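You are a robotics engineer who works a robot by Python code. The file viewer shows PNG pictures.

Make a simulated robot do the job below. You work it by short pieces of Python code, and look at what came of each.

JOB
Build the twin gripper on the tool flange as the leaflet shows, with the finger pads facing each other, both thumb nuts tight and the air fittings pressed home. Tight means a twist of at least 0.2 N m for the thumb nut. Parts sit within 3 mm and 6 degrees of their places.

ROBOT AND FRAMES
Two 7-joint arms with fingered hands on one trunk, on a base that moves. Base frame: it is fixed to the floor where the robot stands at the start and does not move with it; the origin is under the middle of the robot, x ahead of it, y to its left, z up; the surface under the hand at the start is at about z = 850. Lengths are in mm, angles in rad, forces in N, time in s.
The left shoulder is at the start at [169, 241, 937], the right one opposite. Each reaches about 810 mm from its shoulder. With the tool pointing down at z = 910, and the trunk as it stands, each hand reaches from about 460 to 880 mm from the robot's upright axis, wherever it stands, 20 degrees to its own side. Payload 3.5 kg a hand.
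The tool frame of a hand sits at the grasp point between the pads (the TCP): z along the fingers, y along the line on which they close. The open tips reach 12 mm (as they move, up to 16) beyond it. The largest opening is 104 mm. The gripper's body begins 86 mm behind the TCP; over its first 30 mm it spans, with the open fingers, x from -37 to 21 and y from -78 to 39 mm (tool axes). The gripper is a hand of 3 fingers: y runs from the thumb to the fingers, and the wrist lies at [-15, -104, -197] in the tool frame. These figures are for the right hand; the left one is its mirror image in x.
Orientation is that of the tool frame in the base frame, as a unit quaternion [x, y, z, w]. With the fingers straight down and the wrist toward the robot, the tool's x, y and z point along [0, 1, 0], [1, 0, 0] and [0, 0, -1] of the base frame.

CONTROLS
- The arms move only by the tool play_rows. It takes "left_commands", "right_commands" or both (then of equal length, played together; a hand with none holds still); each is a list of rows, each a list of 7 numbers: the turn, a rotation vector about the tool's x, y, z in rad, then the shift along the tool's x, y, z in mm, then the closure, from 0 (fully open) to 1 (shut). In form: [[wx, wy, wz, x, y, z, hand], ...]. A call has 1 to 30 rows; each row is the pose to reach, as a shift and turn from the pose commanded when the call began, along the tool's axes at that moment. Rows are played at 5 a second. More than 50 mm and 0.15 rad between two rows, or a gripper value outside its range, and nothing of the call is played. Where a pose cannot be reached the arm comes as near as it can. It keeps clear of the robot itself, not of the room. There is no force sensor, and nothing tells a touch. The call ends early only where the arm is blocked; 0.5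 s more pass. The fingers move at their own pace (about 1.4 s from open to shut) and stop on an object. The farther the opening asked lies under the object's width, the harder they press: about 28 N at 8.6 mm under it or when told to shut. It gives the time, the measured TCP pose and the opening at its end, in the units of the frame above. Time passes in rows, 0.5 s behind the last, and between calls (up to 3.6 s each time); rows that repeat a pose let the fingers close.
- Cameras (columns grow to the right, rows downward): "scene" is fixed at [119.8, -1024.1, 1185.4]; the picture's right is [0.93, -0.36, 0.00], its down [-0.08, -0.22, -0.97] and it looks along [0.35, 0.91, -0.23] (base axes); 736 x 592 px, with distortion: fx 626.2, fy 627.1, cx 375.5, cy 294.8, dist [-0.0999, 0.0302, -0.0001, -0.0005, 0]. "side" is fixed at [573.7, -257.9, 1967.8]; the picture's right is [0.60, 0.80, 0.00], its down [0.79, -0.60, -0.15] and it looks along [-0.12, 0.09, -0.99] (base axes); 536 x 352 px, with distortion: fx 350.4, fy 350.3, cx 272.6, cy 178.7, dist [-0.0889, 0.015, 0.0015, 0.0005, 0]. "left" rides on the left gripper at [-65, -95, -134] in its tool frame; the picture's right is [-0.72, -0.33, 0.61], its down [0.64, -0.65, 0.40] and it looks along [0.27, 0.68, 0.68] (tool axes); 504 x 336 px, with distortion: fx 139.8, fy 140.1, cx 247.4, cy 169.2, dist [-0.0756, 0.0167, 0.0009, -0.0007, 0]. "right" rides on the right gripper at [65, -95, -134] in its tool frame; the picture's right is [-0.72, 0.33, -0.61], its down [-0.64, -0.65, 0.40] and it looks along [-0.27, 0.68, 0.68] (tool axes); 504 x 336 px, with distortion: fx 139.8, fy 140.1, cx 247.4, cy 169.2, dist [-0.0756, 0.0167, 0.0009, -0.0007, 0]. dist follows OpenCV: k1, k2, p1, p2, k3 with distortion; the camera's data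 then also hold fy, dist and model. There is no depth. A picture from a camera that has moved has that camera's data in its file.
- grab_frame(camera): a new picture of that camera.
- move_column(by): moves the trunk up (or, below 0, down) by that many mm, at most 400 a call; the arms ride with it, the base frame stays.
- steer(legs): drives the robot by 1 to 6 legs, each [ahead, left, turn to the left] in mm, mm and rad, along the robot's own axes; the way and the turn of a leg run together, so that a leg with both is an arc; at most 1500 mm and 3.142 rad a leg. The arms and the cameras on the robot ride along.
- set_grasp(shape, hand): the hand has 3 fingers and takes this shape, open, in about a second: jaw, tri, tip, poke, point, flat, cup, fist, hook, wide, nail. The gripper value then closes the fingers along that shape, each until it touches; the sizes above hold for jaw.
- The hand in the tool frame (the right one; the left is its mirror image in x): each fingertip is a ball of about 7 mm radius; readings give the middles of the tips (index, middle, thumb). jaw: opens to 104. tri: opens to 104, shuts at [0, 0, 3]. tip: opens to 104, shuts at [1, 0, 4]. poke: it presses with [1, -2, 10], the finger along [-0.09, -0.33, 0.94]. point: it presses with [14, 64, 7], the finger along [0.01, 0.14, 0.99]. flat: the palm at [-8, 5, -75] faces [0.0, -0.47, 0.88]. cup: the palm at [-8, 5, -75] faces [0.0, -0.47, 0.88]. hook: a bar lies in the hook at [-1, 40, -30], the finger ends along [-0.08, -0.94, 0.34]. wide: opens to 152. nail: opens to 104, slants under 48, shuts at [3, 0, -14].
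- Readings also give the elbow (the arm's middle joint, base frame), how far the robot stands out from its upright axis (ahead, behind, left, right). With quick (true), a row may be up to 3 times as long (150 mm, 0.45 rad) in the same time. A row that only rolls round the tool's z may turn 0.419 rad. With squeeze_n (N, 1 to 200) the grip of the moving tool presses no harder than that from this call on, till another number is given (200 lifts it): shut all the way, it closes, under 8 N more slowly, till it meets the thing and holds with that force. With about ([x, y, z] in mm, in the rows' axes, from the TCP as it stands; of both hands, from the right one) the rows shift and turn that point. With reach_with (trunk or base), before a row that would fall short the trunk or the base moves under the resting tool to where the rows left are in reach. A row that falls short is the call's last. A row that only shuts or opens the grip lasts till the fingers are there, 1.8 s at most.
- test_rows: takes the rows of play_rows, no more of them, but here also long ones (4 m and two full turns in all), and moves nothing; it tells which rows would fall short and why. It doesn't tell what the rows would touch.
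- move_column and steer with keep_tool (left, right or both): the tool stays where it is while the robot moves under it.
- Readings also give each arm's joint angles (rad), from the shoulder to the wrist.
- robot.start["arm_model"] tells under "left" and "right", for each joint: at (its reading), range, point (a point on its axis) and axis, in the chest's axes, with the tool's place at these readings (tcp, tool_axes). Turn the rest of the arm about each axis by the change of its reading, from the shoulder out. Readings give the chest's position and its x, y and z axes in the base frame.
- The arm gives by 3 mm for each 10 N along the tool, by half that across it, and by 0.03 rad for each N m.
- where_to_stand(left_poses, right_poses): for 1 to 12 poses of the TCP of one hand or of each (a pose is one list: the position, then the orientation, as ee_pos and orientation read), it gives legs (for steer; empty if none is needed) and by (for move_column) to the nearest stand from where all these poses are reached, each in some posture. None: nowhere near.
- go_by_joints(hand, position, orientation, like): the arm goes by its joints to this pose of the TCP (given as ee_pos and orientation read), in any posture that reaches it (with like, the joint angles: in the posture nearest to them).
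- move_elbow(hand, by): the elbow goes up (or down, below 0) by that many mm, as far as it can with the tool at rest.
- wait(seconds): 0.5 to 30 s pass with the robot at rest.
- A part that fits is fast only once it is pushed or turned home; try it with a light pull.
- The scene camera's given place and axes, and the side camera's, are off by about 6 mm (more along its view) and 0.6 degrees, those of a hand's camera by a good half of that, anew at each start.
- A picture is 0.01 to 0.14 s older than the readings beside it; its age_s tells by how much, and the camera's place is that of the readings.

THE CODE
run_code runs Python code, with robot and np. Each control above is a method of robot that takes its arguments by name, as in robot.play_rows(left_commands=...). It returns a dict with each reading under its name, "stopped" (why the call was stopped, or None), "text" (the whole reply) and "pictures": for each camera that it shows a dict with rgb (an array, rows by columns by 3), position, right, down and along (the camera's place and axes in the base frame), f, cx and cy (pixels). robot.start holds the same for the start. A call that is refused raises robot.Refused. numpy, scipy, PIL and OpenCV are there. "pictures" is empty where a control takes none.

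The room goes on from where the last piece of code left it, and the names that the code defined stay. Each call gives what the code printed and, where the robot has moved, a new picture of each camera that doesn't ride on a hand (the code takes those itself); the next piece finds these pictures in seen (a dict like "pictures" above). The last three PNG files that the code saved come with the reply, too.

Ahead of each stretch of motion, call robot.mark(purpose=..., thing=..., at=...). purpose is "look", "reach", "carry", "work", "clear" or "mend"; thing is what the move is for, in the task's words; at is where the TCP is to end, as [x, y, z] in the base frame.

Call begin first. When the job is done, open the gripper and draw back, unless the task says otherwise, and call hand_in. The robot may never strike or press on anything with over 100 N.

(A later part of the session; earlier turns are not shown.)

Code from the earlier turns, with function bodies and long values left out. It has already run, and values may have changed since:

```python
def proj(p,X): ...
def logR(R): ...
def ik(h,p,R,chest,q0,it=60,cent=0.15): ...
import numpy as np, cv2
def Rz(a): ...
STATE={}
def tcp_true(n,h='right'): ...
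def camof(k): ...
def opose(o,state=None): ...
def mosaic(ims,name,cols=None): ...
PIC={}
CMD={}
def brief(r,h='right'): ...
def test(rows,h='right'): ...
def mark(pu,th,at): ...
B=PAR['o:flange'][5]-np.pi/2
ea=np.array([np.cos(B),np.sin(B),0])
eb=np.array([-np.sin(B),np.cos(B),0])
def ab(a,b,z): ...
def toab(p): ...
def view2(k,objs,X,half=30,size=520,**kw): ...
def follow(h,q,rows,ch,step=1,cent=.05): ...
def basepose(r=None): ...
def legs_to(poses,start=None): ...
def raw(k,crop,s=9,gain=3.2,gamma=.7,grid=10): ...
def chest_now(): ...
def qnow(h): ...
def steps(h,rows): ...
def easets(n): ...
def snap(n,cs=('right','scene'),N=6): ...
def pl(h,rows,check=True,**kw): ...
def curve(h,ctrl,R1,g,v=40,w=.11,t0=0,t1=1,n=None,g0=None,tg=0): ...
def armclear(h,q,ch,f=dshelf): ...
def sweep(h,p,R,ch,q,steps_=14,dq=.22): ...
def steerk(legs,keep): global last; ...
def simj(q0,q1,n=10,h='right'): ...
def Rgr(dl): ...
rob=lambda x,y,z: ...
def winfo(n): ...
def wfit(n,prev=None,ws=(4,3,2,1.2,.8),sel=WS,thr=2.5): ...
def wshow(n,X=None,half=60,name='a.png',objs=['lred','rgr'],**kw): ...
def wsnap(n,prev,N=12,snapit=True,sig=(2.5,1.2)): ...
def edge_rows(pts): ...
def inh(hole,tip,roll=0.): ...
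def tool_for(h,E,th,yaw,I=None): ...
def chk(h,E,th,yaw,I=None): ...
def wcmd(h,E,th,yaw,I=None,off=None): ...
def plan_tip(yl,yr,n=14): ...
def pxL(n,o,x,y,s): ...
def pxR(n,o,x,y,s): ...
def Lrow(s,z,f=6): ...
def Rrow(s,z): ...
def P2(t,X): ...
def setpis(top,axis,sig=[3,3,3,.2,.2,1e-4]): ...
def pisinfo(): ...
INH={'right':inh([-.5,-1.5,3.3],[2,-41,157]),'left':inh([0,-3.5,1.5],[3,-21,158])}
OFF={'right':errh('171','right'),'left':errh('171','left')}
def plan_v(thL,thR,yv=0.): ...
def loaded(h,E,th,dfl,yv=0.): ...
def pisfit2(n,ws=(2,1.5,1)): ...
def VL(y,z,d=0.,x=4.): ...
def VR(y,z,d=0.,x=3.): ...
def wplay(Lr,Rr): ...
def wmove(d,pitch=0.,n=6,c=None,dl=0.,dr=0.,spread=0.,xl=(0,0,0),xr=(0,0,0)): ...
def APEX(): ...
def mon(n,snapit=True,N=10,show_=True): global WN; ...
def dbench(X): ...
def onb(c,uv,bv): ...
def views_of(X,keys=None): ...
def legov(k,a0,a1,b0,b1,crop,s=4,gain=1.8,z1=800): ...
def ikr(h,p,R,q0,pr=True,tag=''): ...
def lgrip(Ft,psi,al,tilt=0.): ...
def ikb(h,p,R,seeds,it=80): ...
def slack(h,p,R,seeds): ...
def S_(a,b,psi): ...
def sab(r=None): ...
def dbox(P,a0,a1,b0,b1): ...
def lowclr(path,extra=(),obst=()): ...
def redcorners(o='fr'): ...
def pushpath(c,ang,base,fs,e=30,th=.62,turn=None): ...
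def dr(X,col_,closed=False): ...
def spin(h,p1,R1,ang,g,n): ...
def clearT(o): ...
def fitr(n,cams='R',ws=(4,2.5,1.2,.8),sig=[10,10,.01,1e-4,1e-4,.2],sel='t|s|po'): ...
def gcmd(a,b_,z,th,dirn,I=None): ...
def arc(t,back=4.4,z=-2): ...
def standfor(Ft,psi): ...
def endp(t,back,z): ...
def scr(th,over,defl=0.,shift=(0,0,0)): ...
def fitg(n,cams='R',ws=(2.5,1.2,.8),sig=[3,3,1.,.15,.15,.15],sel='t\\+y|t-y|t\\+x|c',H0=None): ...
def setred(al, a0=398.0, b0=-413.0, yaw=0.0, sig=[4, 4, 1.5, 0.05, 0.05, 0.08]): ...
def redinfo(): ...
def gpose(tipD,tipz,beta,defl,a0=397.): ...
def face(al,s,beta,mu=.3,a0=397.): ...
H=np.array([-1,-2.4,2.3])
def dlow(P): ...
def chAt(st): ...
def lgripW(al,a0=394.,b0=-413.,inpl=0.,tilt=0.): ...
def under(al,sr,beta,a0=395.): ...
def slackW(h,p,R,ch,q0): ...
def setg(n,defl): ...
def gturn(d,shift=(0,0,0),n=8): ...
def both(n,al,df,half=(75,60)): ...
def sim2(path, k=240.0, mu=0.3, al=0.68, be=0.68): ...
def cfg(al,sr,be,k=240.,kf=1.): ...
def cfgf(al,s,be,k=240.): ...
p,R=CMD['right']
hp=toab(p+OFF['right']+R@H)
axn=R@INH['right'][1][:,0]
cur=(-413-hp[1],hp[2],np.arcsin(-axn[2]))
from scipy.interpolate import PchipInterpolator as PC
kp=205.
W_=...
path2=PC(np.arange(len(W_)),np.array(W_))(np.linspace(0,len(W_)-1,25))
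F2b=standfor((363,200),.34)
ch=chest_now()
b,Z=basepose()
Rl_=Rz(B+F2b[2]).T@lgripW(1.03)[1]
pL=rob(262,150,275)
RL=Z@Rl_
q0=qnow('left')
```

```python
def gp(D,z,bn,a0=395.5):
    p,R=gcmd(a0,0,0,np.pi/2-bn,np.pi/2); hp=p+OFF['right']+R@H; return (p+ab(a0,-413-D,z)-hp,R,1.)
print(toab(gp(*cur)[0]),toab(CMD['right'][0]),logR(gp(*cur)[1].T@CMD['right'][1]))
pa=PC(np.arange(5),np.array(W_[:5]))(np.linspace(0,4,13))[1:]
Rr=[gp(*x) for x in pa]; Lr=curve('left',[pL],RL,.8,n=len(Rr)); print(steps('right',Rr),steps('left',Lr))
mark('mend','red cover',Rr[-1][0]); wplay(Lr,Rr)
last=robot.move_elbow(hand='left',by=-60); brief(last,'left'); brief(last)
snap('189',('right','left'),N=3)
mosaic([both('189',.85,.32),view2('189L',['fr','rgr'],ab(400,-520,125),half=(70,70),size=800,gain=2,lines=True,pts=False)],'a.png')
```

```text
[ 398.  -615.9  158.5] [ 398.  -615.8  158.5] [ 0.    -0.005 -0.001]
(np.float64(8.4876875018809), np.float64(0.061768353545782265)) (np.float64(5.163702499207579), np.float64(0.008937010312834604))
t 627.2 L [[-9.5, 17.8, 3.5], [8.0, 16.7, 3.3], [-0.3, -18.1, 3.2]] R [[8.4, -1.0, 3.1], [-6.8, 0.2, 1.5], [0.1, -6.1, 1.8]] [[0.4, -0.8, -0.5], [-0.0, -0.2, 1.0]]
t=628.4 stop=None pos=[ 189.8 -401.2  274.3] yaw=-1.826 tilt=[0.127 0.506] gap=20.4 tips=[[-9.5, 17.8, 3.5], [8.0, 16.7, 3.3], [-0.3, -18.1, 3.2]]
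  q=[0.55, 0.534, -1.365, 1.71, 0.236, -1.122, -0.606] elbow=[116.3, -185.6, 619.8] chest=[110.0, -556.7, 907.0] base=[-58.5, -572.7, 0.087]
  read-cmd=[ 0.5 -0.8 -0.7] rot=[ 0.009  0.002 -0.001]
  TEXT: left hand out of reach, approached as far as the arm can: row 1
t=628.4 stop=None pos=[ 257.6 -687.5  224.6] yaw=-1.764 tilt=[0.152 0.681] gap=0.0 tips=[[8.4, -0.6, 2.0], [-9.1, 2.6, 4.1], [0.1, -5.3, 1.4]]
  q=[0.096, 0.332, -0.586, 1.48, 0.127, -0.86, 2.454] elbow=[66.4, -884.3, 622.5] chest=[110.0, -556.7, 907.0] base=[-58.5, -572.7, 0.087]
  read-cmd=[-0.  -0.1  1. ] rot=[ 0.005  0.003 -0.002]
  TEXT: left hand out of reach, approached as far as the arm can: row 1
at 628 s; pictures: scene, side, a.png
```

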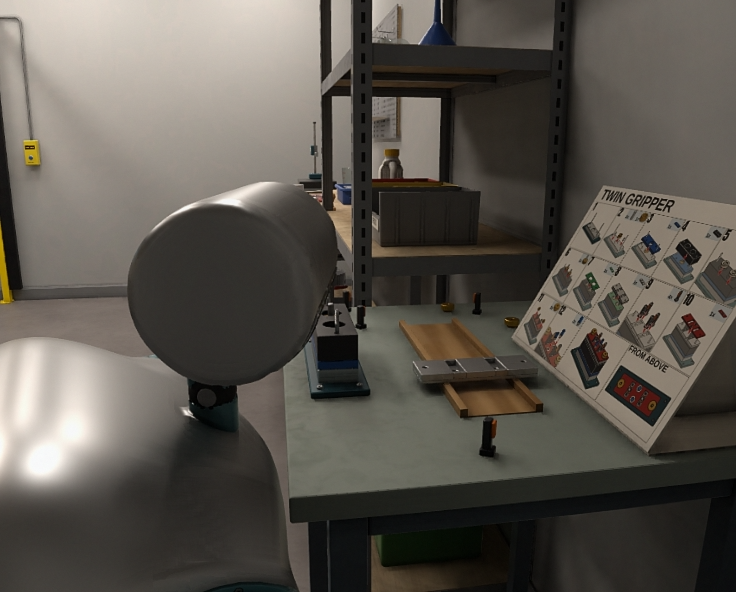

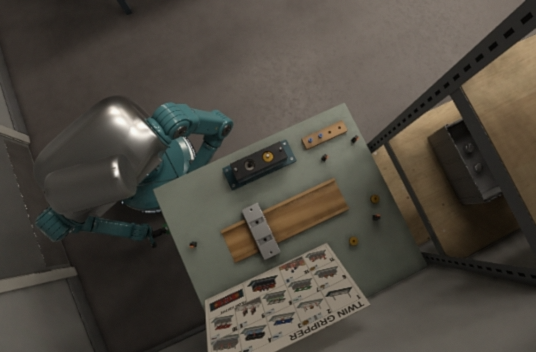

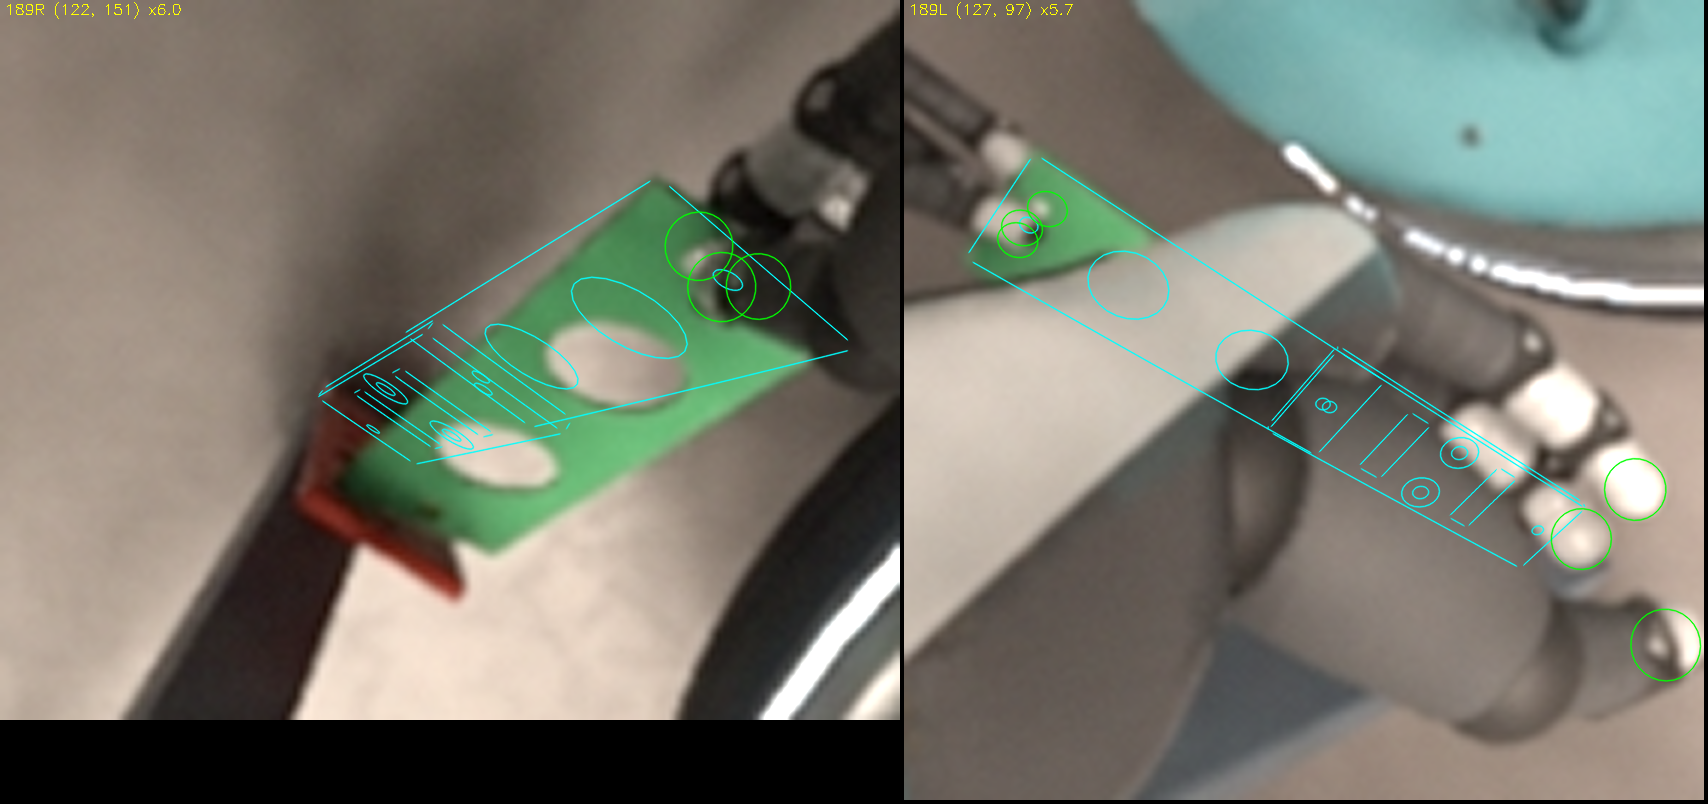

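```python
setg('189',.0); fitg('189',ws=(4,3,2,1.2,.8),sel='t\\+y|t-y|c',H0=[-1,-2.5,2.3],sig=[2,1.5,1.,.2,.2,.2])
ims=[]
for al in (1.15,1.2):
    setred(al,a0=396); ims.append(view2('189R',['fr','rgr'],ab(400,-480,125),half=(55,45),size=800,gain=2.4,lines=True,pts=False))
mosaic(ims+[raw('189R',(160,205,220,260),s=13,gain=3)],'a.png',2)
```

```text
rgr hole [ 0.  -4.1 -0.1] tip [ -9.2 -40.6 153.3] roll -0.107
gasket edge ab [[360.4, -483.8, 141.5], [415.9, -477.8, 145.0]] th 1.005
at 628 s; pictures: a.png
```

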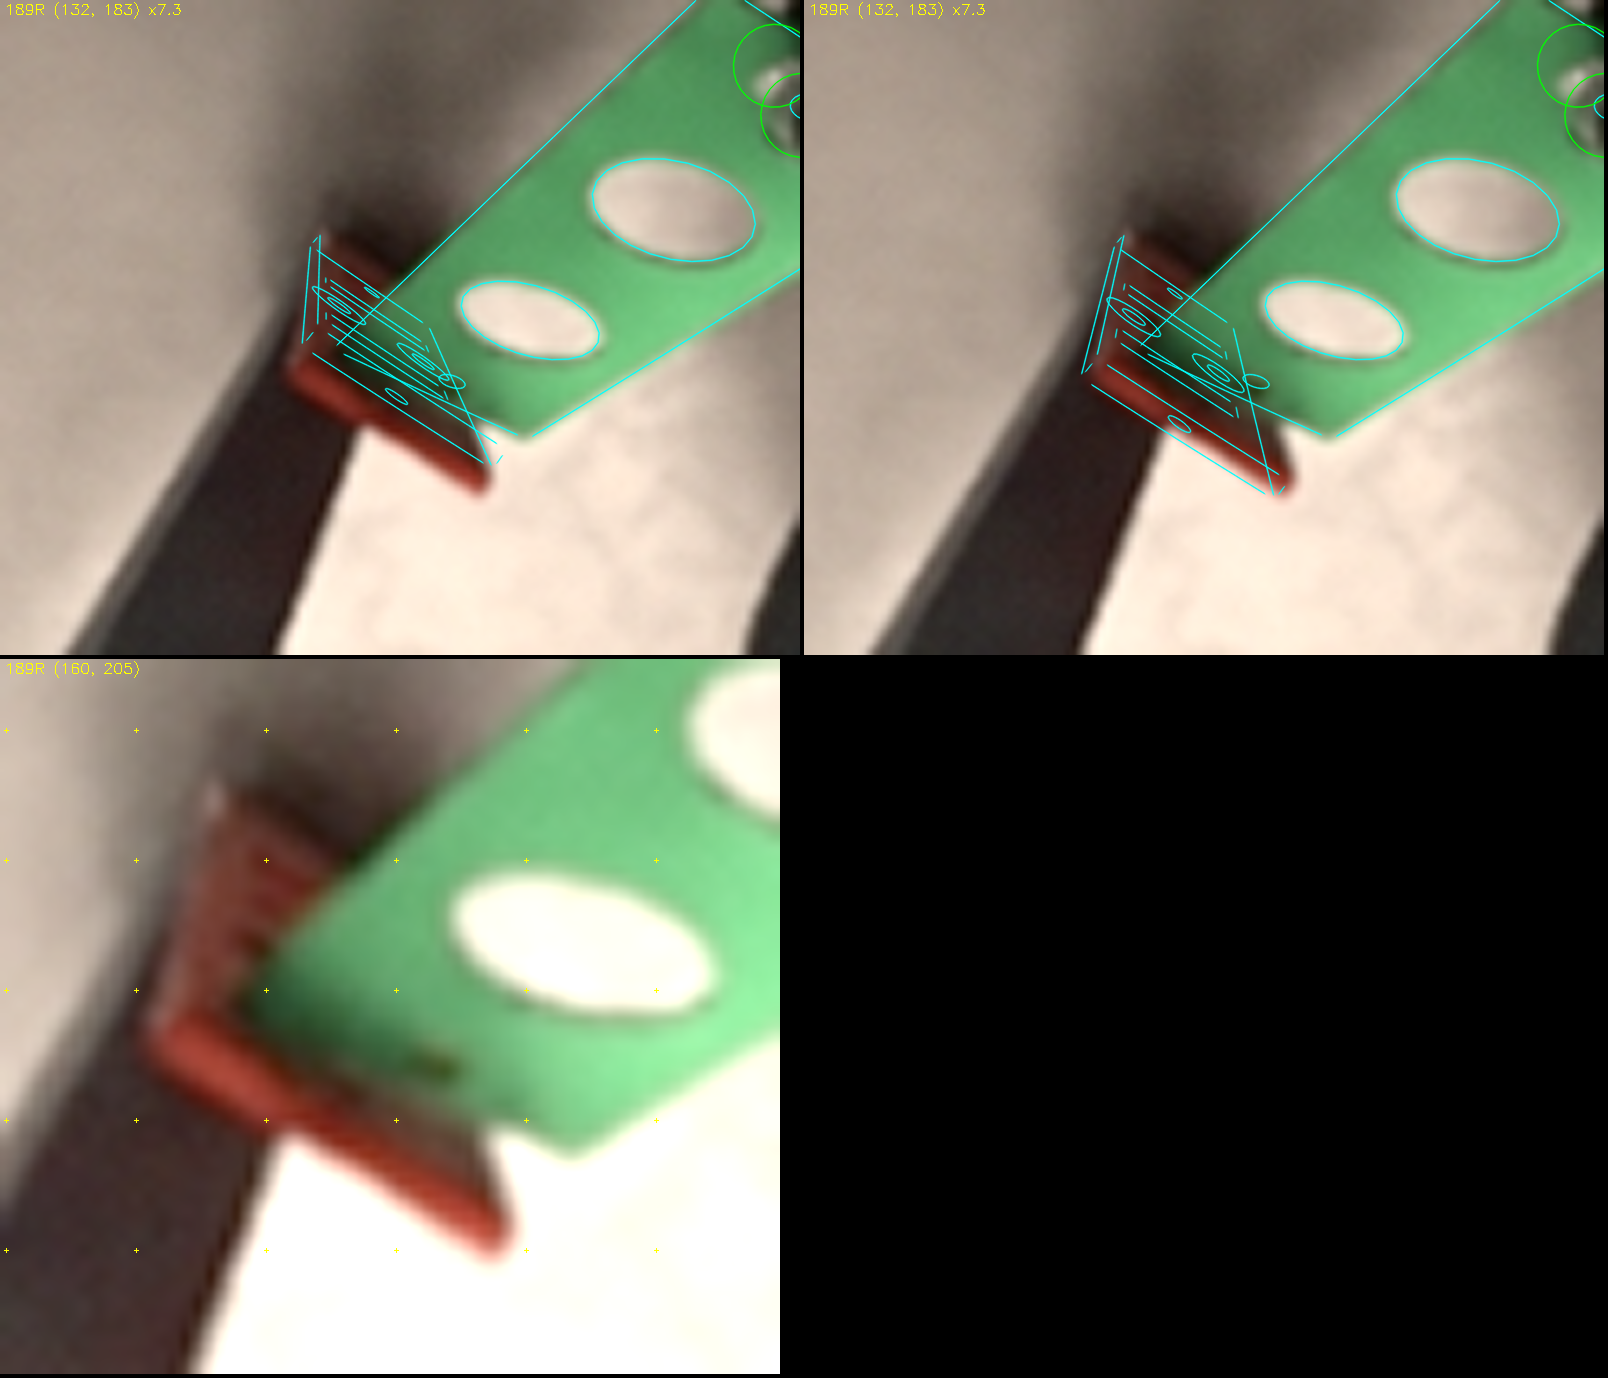

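```python
fr_=[robot.grab_frame(camera='right') for i in range(4)]
print([(f['time'],f['right_fingertips']) for f in fr_] if 'time' in fr_[0] else fr_[0].keys())
ims=[]
for f in fr_[::3]:
    PIC['tmp']=dict(f['pictures']['right']); ims.append(raw('tmp',(165,165,275,255),s=5.5,gain=2.0))
ims=[raw('189R',(165,165,275,255),s=5.5,gain=2.0)]+ims; del PIC['tmp']
mosaic(ims+[raw('183R',(165,165,275,255),s=5.5,gain=2.6),raw('189L',(120,110,185,160),s=10,gain=1.6),raw('188L',(155,100,220,150),s=10,gain=1.6)],'a.png',3)
```

```text
dict_keys(['stopped', 'text', 'taken', 'pictures'])
at 628 s; pictures: a.png
```

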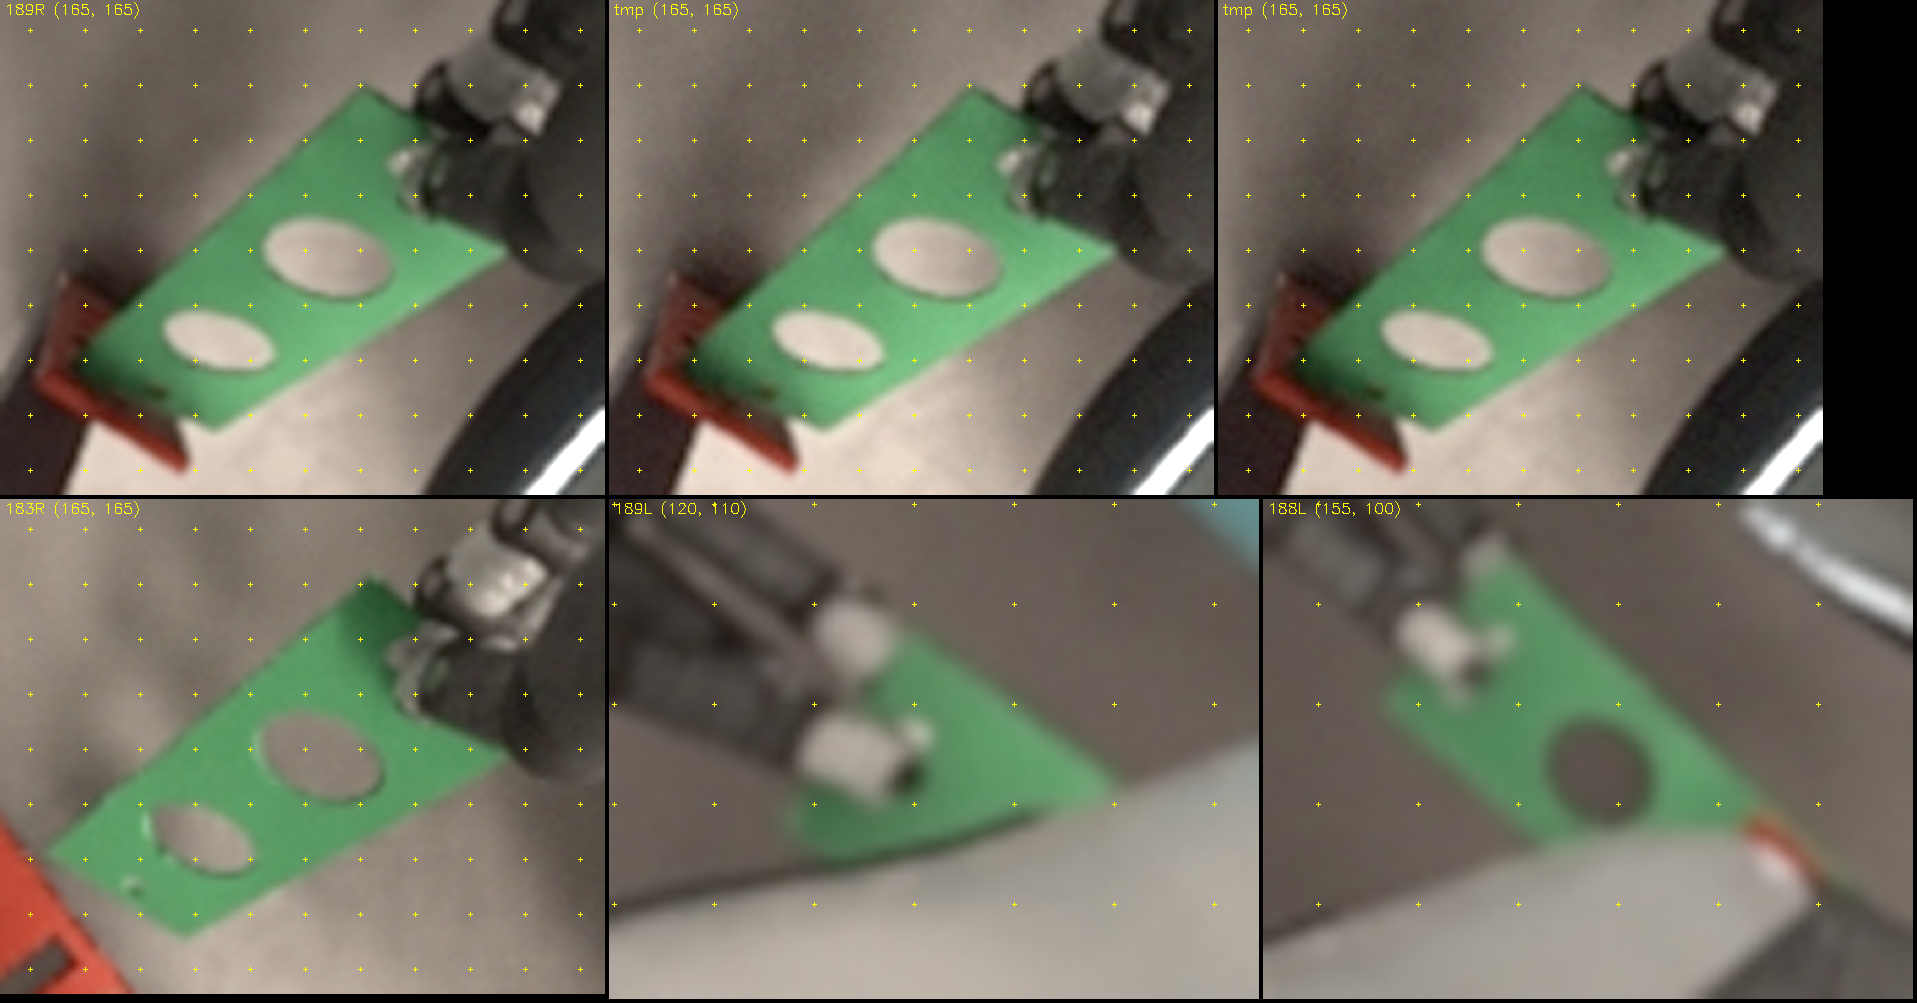

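```python
def cfg2(al,sr,be,df):
    t=np.array([5.3*np.sin(al)+sr*np.cos(al),sr*np.sin(al)]); G=t+158*np.array([np.cos(be),np.sin(be)]); return (G[0],G[1],be-df)
ALF=1.0; W2=[W_[4],cfg2(1.15,146,.52,.04),cfg2(1.08,134,.46,.08),cfg2(ALF,124,.41,.13)]; print(np.round(W2,2))
for Ft,psi in [((363,200),.34),((360,210),.32),((358,215),.28)]:
    st=standfor(Ft,psi); c2=chAt(st); p,R,_=gp(*W2[-1]); sR,q=slackW('right',p,R,c2,[.3,0,-.3,.8,.2,-.5,1.9]); p2,R2=lgripW(ALF); sL,ql=slackW('left',p2,R2,c2,[.4,-.1,-.4,.7,0,-.5,-1.4])
    sw=sweep('left',p2,R2,c2,[.4,-.1,-.6,.5,0,-.5,-1.2],8)
    print(Ft,psi,'R',sR,'radial',round(np.hypot(*(toab(p)[:2]-st[:2]))),'L',sL,sorted([(round(float(a[2]),1),round(armclear('left',a,c2,dlow))) for a,e in sw]),'chest',lowclr([S_(*st)])['chest'])
```

```text
[[199.92 224.5    0.53]
 [201.59 211.77   0.48]
 [209.41 188.33   0.38]
 [216.36 167.32   0.28]]
(363, 200) 0.34 R 15 radial 290 L 5 [(-2.0, -6), (-1.8, -2), (-1.6, 4), (-1.5, 11), (-1.3, 18), (-1.1, 25), (-1.0, 33), (-0.8, 40), (-0.6, 47), (-0.4, 53), (-0.3, 57), (-0.1, 58), (0.1, 57), (0.2, 56), (0.4, 55), (0.6, 53)] chest 43
(360, 210) 0.32 R 15 radial 291 L 5 [(-2.0, -11), (-1.8, -7), (-1.6, 0), (-1.5, 8), (-1.3, 16), (-1.1, 25), (-1.0, 33), (-0.8, 42), (-0.6, 50), (-0.4, 55), (-0.3, 57), (-0.1, 57), (0.1, 56), (0.2, 55), (0.4, 54), (0.6, 52)] chest 49
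(358, 215) 0.28 R 15 radial 298 L 5 [(-2.0, -14), (-1.8, -9), (-1.6, -3), (-1.5, 5), (-1.3, 14), (-1.1, 22), (-0.9, 31), (-0.8, 40), (-0.6, 48), (-0.4, 54), (-0.3, 55), (-0.1, 55), (0.1, 54), (0.3, 53), (0.4, 52), (0.6, 50)] chest 51
at 628 s; pictures: none, as the robot has not moved
```

```python
pa=PC(np.arange(4),np.array(W2))(3*np.array(easets(11)))
rows=[gp(*x,a0=395.5+4*f) for x,f in zip(pa,easets(11))]; print(steps('right',rows))
mark('mend','red cover',rows[-1][0]); pl('right',rows)
snap('190',('right',),N=2)
setg('190',.13); fitg('190',ws=(4,3,2,1.2,.8),sel='t\\+y|t-y|c',H0=[-1,-3,1.3],sig=[2,1.5,1.,.2,.2,.2]); setred(ALF,a0=394)
mosaic([view2('190R',['fr','rgr'],ab(400,-500,115),half=(65,50),size=900,gain=2.2,lines=True,pts=False),view2('190R',[],ab(400,-500,115),half=(65,50),size=900,gain=2.2,lines=False)],'a.png')
```

```text
(np.float64(8.17434263449236), np.float64(0.032424690091820585))
t=630.9 stop=None pos=[ 257.  -703.2  166.8] yaw=-1.756 tilt=[0.191 0.83 ] gap=0.0 tips=[[8.4, -0.6, 2.0], [-9.2, 1.8, 3.9], [0.1, -5.3, 1.4]]
  q=[0.339, 0.41, -0.909, 0.949, 0.92, -0.257, 1.995] elbow=[134.0, -897.9, 610.3] chest=[110.1, -556.8, 906.5] base=[-58.6, -572.7, 0.087]
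  read-cmd=[-1.1  1.   1.2] rot=[-0.001  0.001 -0.005]
  TEXT: right joints allow a turn about the tool's z of: [0.873, -0.873]
rgr hole [-5.1 -6.2  1.6] tip [  5.  -26.7 157.9] roll 0.107
gasket edge ab [[378.9, -481.5, 107.6], [434.6, -487.1, 104.9]] th 1.152
at 631 s; pictures: scene, side, a.png
```

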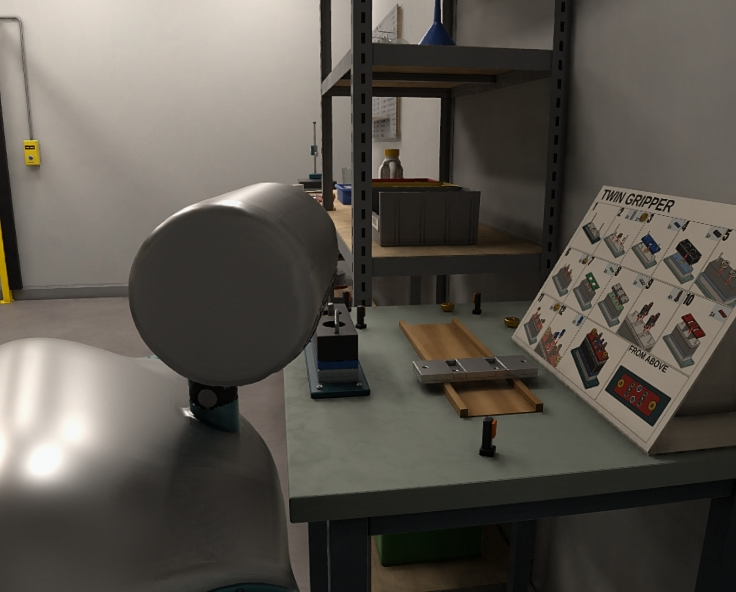

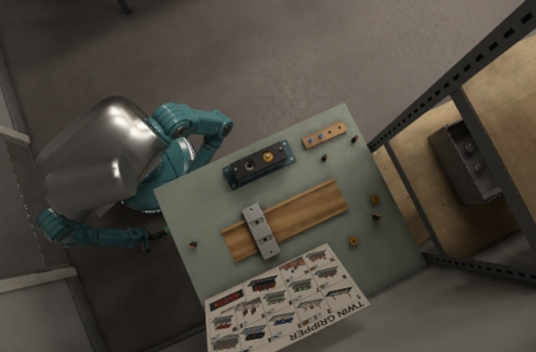

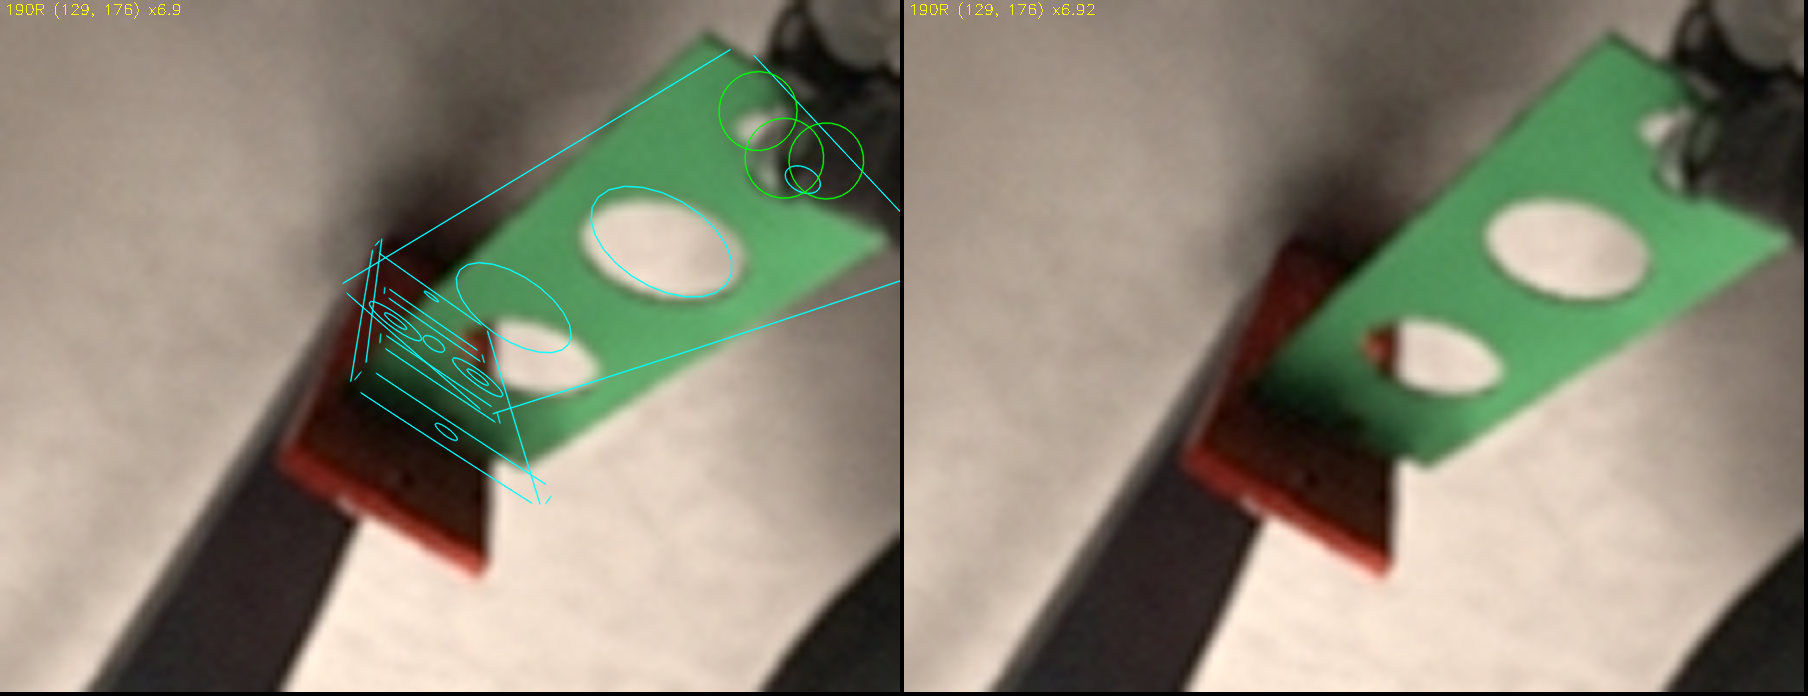

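```python
setg('190',.03); fitg('190',ws=(4,3,2,1.2,.8),sel='t\\+y|t-y|c',H0=[0,-4,0],sig=[2,1.5,1.,.2,.2,.2])
from scipy.optimize import least_squares
def fitlean(obs,x0):
    def res(x):
        setred(x[0],x[1],x[2],x[3]); p,R=opose('fr'); return np.r_[np.concatenate([proj(camof(k),p+R@np.array(X,float))[0]-uv for k,X,uv in obs])/.5,(x[1]-395)/3,(x[2]+413)/1.5,x[3]/.04]
    r=least_squares(res,x0); res(r.x); print(r.x.round(3),r.fun.round(1)); return r.x
f=lambda u,v:np.array([129+(u-904)/6.92-.5,176+v/6.92-.5])
xr=fitlean([('190R',(85,28,0),f(1180,462)),('190R',(85,-28,0),f(1386,581)),('190R',(-85,28,-5.3),f(1290,238)),('190R',(73,0,-5.3),f(1308,478))],[1.15,394,-413,0]); redinfo()
mosaic([view2('190R',['fr','rgr'],ab(400,-500,115),half=(65,50),size=900,gain=2.2,lines=True,pts=False)],'a.png')
```

```text
rgr hole [ 0.4 -4.7 -1.4] tip [-10.4 -41.1 152. ] roll -0.129
gasket edge ab [[363.4, -484.6, 118.4], [418.8, -479.0, 124.3]] th 1.252
[   1.131  393.252 -413.747    0.031] [ 0.7  0.1 -0.2 -0.2 -0.7 -0.1 -0.5  0.2 -0.6 -0.5  0.8]
red foot [[421.4, -417.7, 0.0], [365.4, -419.4, 0.0]] end [[423.6, -490.1, 153.8], [367.6, -491.8, 153.8]] alpha 1.131
at 631 s; pictures: a.png
```

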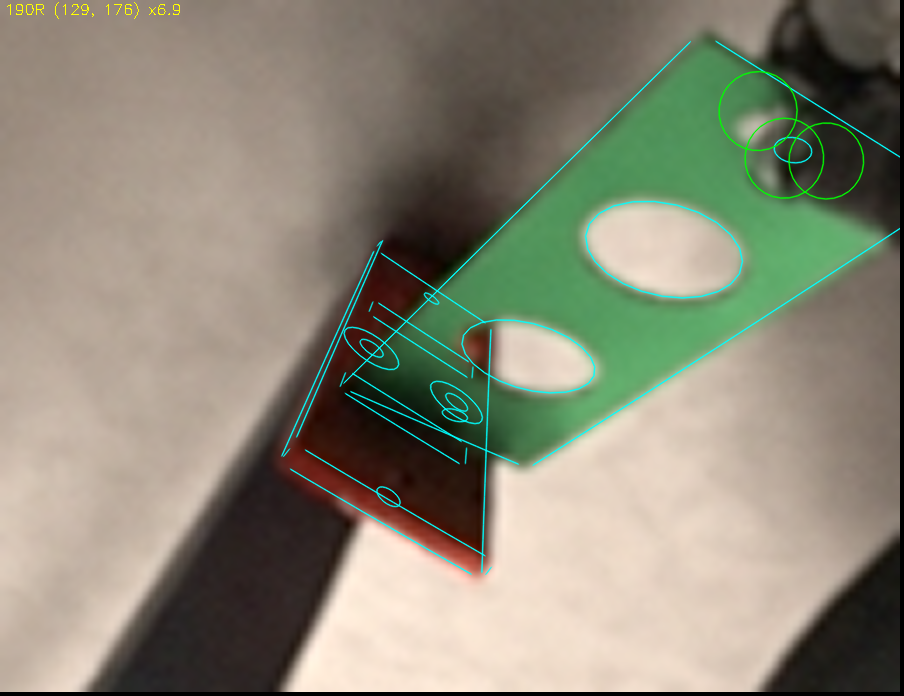

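```python
rows=gturn(-.062,(2,0,0),4); mark('mend','red cover',rows[-1][0]); pl('right',rows)
F2b=standfor((363,200),.34); L,path=legs_to([S_(*F2b)]); b,Z=basepose()
exs=[((np.array(last['left_ee_pos'])-b)@Z,45),((np.array(last['left_elbow'])-b)@Z,62)]
print(np.round(L,2),lowclr(path,exs,redcorners()))
snap('191',('right',),N=1)
setg('191',.04); fitg('191',ws=(4,3,2,1.2,.8),sel='t\\+y|t-y|c',H0=[0,-4,0],sig=[2,1.5,1.,.2,.2,.2]); setred(1.02,393.3,-413.7,.03)
mosaic([view2('191R',['fr','rgr'],ab(400,-500,115),half=(65,50),size=900,gain=2.2,lines=True,pts=False)],'a.png')
```

```text
t=632.1 stop=None pos=[ 259.5 -704.4  167.5] yaw=-1.759 tilt=[0.186 0.799] gap=0.0 tips=[[8.4, -0.6, 2.0], [-9.2, 1.9, 4.4], [0.1, -5.3, 1.4]]
  q=[0.283, 0.374, -0.771, 1.011, 0.651, -0.368, 2.136] elbow=[117.7, -892.1, 609.6] chest=[110.0, -556.7, 906.6] base=[-58.6, -572.7, 0.087]
  read-cmd=[-0.5  0.3  1.7] rot=[ 0.003 -0.001 -0.006]
  TEXT: right joints allow a turn about the tool's z of: [0.873, -0.873]
[[   6.79 -159.87    0.04]] {'chest': 6, 'base_leg': 115, 'wall': 277, 'hand_leg': 41, 'base_obj': 74}
rgr hole [-0.1 -4.3 -1.2] tip [ -8.9 -37.4 153.1] roll -0.094
gasket edge ab [[367.1, -487.8, 108.3], [422.8, -483.1, 112.5]] th 1.173
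at 632 s; pictures: scene, side, a.png
```

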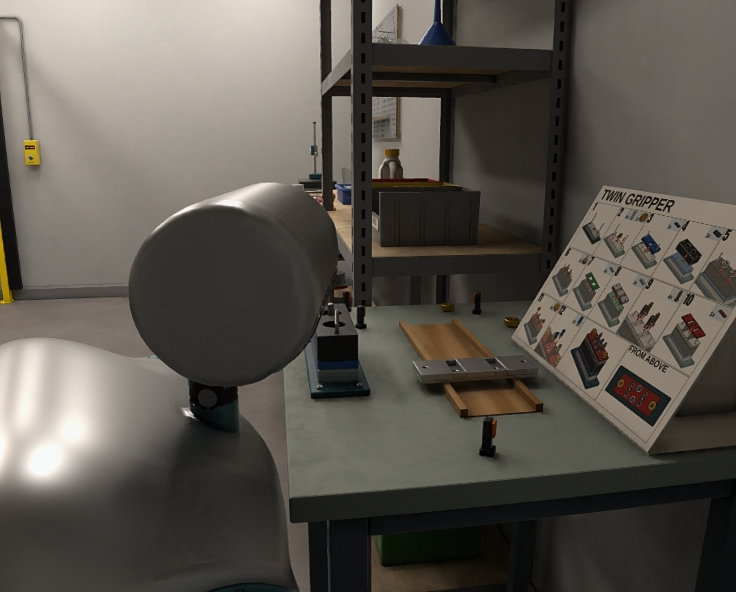

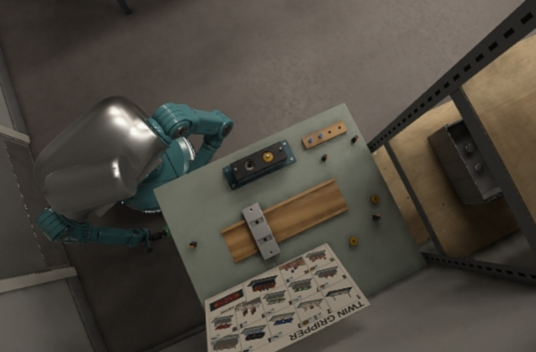

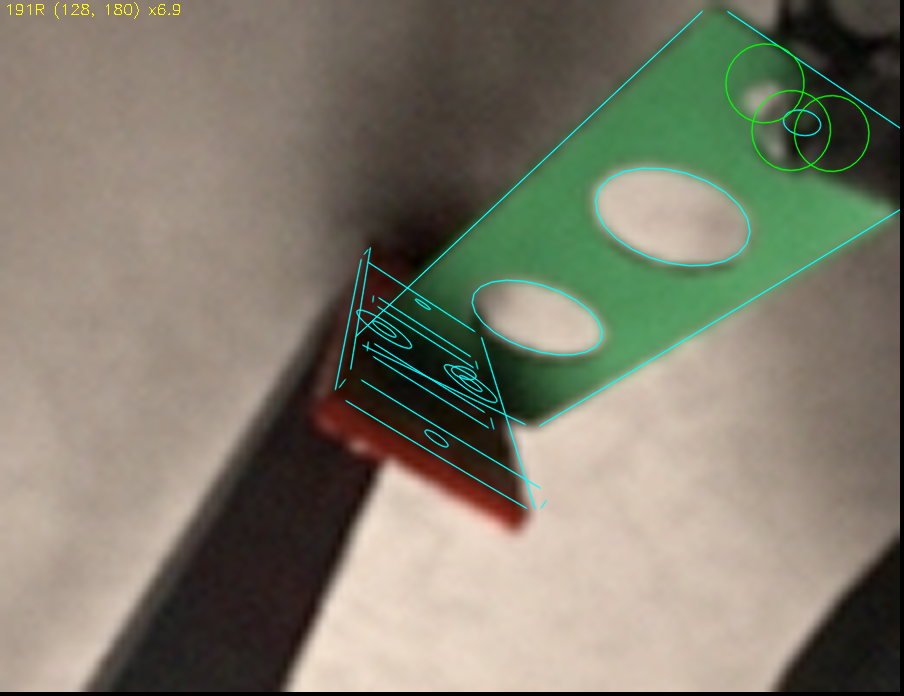

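```python
mark('mend','red cover',CMD['right'][0]); steerk(L,'right'); print(sab())
snap('192',('right','left'),N=2)
setg('192',.06); fitg('192',ws=(4,3,2,1.2,.8),sel='t\\+y|t-y|c',H0=[0,-4,-1],sig=[2,1.5,1.,.2,.2,.2]); setred(1.055,393.3,-413.7,.03)
mosaic([view2('192R',['fr','rgr'],ab(400,-500,115),half=(65,50),size=900,gain=2.2,lines=True,pts=False),view2('192L',['fr','rgr'],ab(400,-480,105),half=(80,70),size=900,gain=2,lines=True,pts=False)],'a.png')
```

```text
stopped None kept hand moved [-0.4 -0.4  0. ]
t=635.3 stop=None pos=[ 259.1 -704.8  167.5] yaw=-1.762 tilt=[0.182 0.797] gap=0.0 tips=[[8.4, -0.6, 2.0], [-9.1, 1.6, 3.1], [0.6, -3.4, 0.8]]
  q=[0.237, 0.051, -0.606, 0.923, 0.171, -0.433, 2.337] elbow=[117.9, -915.1, 597.4] chest=[127.8, -676.7, 905.7] base=[-42.3, -696.2, 0.115]
  read-cmd=[-0.5  0.3  1.7] rot=[ 0.003 -0.001 -0.006]
  TEXT: cut short: leg 1
t=635.3 stop=None pos=[ 202.4 -519.8  274.3] yaw=-1.794 tilt=[0.113 0.508] gap=20.4 tips=[[-9.5, 17.8, 3.5], [8.0, 16.7, 3.3], [-0.3, -18.1, 3.2]]
  q=[0.55, 0.534, -1.368, 1.71, 0.234, -1.121, -0.604] elbow=[123.0, -306.2, 623.5] chest=[127.8, -676.7, 905.7] base=[-42.3, -696.2, 0.115]
  read-cmd=[ 0.6 -1.2 -0.5] rot=[0.009 0.002 0.001]
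  TEXT: cut short: leg 1
[357.0, 240.0, 437.0, 312.0] [ 106.8 -689.3    0. ]
[ 106.8  -689.3     0.33]
rgr hole [ 0.3 -4.7 -2.2] tip [ -7.6 -34.8 152.7] roll -0.075
gasket edge ab [[367.0, -491.7, 106.9], [422.8, -487.5, 109.9]] th 1.148
at 635 s; pictures: scene, side, a.png
```

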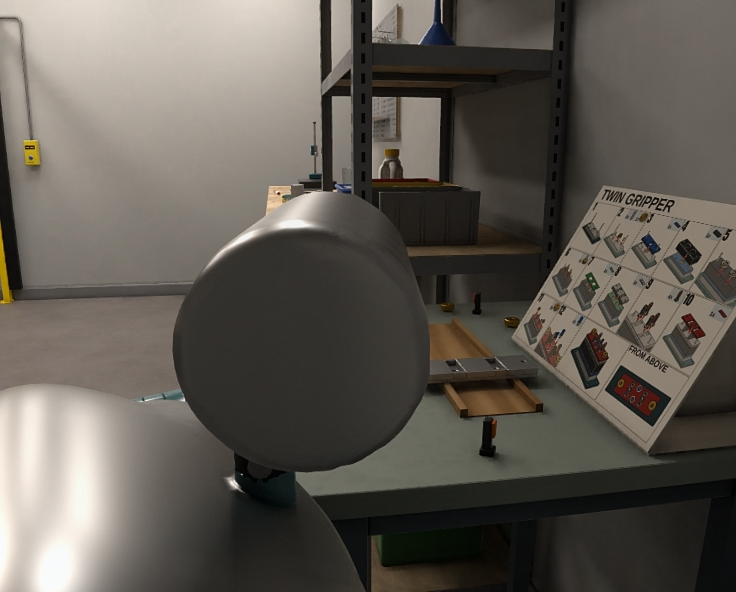

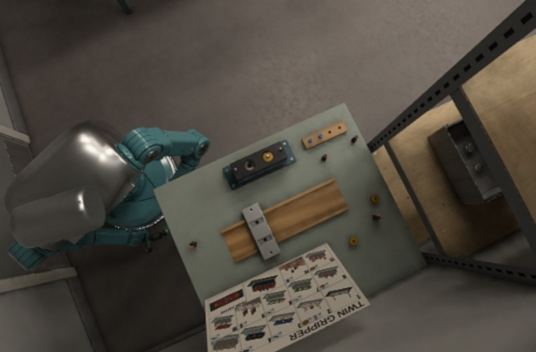

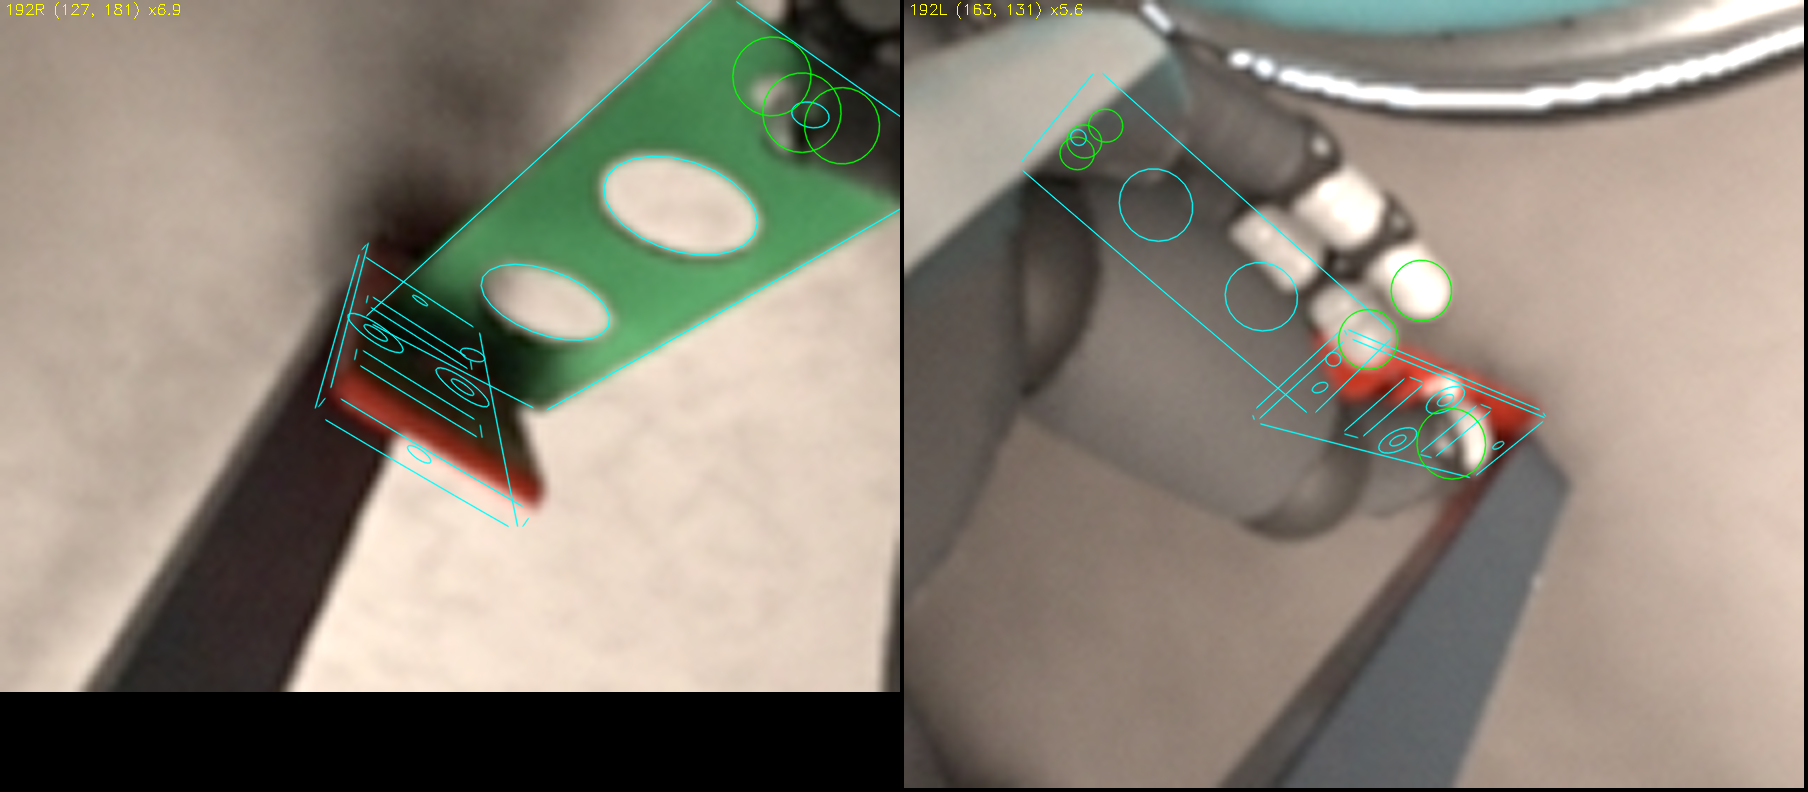

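```python
f=lambda u,v:np.array([127+u/6.92-.5,181+v/6.92-.5])
xr=fitlean([('192R',(85,28,0),f(327,402)),('192R',(85,-28,0),f(536,512)),('192R',(-85,28,-5.3),f(368,243))],[1.02,394,-413,0]); redinfo()
pr_,Rr_=CMD['right']
for st in [tuple(sab()),(100,-715,.3),(100,-715,.24),(100,-730,.3),(100,-730,.24),(103,-700,.24)]:
    c2=chAt(st); sR,q=slackW('right',pr_,Rr_,c2,qnow('right')); o=[]
    for al in (1.02,1.07):
        p2,R2=lgripW(al,395,-413.7); sL,ql=slackW('left',p2,R2,c2,[.4,-.1,-.4,.7,0,-.5,-1.4])
        sw=sweep('left',p2,R2,c2,[.4,-.1,-.9,.5,.3,-.5,-1.2],5) if (sL or -1)>0 else []
        o.append((al,sL,sorted([(round(float(a[2]),1),round(armclear('left',a,c2,dlow))) for a,e in sw])[::2]))
    print(np.round(st,2),'R',sR,'chest',lowclr([S_(*st)])['chest'],o)
```

```text
[   1.026  392.199 -413.114    0.036] [ 0.5 -1.4 -1.   1.2  0.5  0.3 -0.9 -0.1  0.9]
red foot [[420.3, -416.6, -0.0], [364.4, -418.6, 0.0]] end [[423.5, -504.7, 145.4], [367.5, -506.7, 145.4]] alpha 1.026
[ 106.8  -689.3     0.33] R 15 chest 28 [(1.02, -5, []), (1.07, 5, [(-1.7, -13), (-1.4, 2), (-1.1, 14), (-0.7, 23), (-0.4, 31), (-0.0, 37)])]
[ 100.  -715.     0.3] R 15 chest 50 [(1.02, 0, []), (1.07, 10, [(-1.7, -13), (-1.4, 5), (-1.0, 17), (-0.7, 27), (-0.4, 35), (-0.0, 37)])]
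[ 100.   -715.      0.24] R 15 chest 54 [(1.02, 10, [(-1.7, -14), (-1.4, 4), (-1.0, 22), (-0.7, 39), (-0.4, 50), (-0.0, 55)]), (1.07, 15, [(-1.7, -20), (-1.4, 0), (-1.0, 13), (-0.7, 25), (-0.3, 35), (-0.0, 37)])]
[ 100.  -730.     0.3] R 15 chest 63 [(1.02, 5, [(-1.7, 0), (-1.4, 14), (-1.0, 29), (-0.7, 43), (-0.4, 52), (-0.0, 55)]), (1.07, 10, [(-1.7, -11), (-1.4, 7), (-1.0, 19), (-0.7, 29), (-0.4, 37), (-0.0, 37)])]
[ 100.   -730.      0.24] R 15 chest 54 [(1.02, 10, [(-1.7, -12), (-1.4, 6), (-1.0, 26), (-0.7, 42), (-0.3, 52), (-0.0, 55)]), (1.07, 15, [(-1.7, -19), (-1.3, 2), (-1.0, 15), (-0.7, 27), (-0.3, 37), (-0.0, 37)])]
[ 103.   -700.      0.24] R 15 chest 42 [(1.02, 5, [(-1.7, -17), (-1.4, 0), (-1.0, 18), (-0.7, 35), (-0.4, 47), (-0.0, 53)]), (1.07, 15, [(-1.7, -22), (-1.4, -3), (-1.0, 10), (-0.7, 23), (-0.4, 33), (-0.0, 37)])]
at 635 s; pictures: none, as the robot has not moved
```

```python
F2b=(98,-728,.26); L,path=legs_to([S_(*F2b)])
steerk(L,'right'); print(sab())
def lgripR(back=0.,side=0.,g=.76,dy=0.):
    p,R=opose('fr'); z=-R[:,0]; y=-R[:,2]; Rt=np.stack([np.cross(y,z),y,z],1); hole=p+R@[73,0,-2.65]
    return (hole-Rt@np.array([0,-1+dy,2.+back])+side*ea-OFF['left'],Rt,g)
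OFF['left']=tcp_true('192','left')[0]-STATE['192']['cmds']['left'][0]; print(OFF['left'])
p1,R1,_=lgripR(42); rows=curve('left',[p1+[0,0,45]-25*ea-10*eb,p1],R1,.76,v=25); ch=chest_now()
fo=follow('left',qnow('left'),rows,ch,1,0.); print([(round(float(f[0][2]),1),round(armclear('left',f[0],ch,dlow))) for f in fo],test(rows,'left'))
```

```text
stopped None kept hand moved [-1.  -1.2 -0.4]
t=636.9 stop=None pos=[ 258.1 -706.   167.1] yaw=-1.757 tilt=[0.183 0.797] gap=0.0 tips=[[8.6, 0.1, 3.3], [-8.6, 0.4, 2.6], [-0.8, -5.4, 1.1]]
  q=[0.353, -0.098, -0.6, 0.737, 0.087, -0.433, 2.321] elbow=[117.1, -920.8, 597.8] chest=[110.7, -725.6, 905.8] base=[-59.8, -732.0, 0.046]
  read-cmd=[-0.5  0.3  1.7] rot=[ 0.003 -0.001 -0.006]
t=636.9 stop=None pos=[ 196.5 -572.5  274.2] yaw=-1.868 tilt=[0.148 0.5  ] gap=20.4 tips=[[-9.5, 17.8, 3.5], [8.0, 16.7, 3.3], [-0.3, -18.1, 3.2]]
  q=[0.55, 0.534, -1.368, 1.71, 0.234, -1.121, -0.604] elbow=[130.5, -353.0, 623.4] chest=[110.7, -725.6, 905.8] base=[-59.8, -732.0, 0.046]
  read-cmd=[ 0.5 -1.3 -0.5] rot=[0.009 0.002 0.001]
[382.0, 240.0, 437.0, 298.0] [  97.3 -728.     0. ]
[  97.3  -728.      0.26]
[ 0.547 -1.681 -0.844]
[(-1.4, 55), (-1.4, 46), (-1.3, 38), (-1.3, 30), (-1.3, 24), (-1.3, 18), (-1.3, 14)] True
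at 637 s; pictures: scene, side
```

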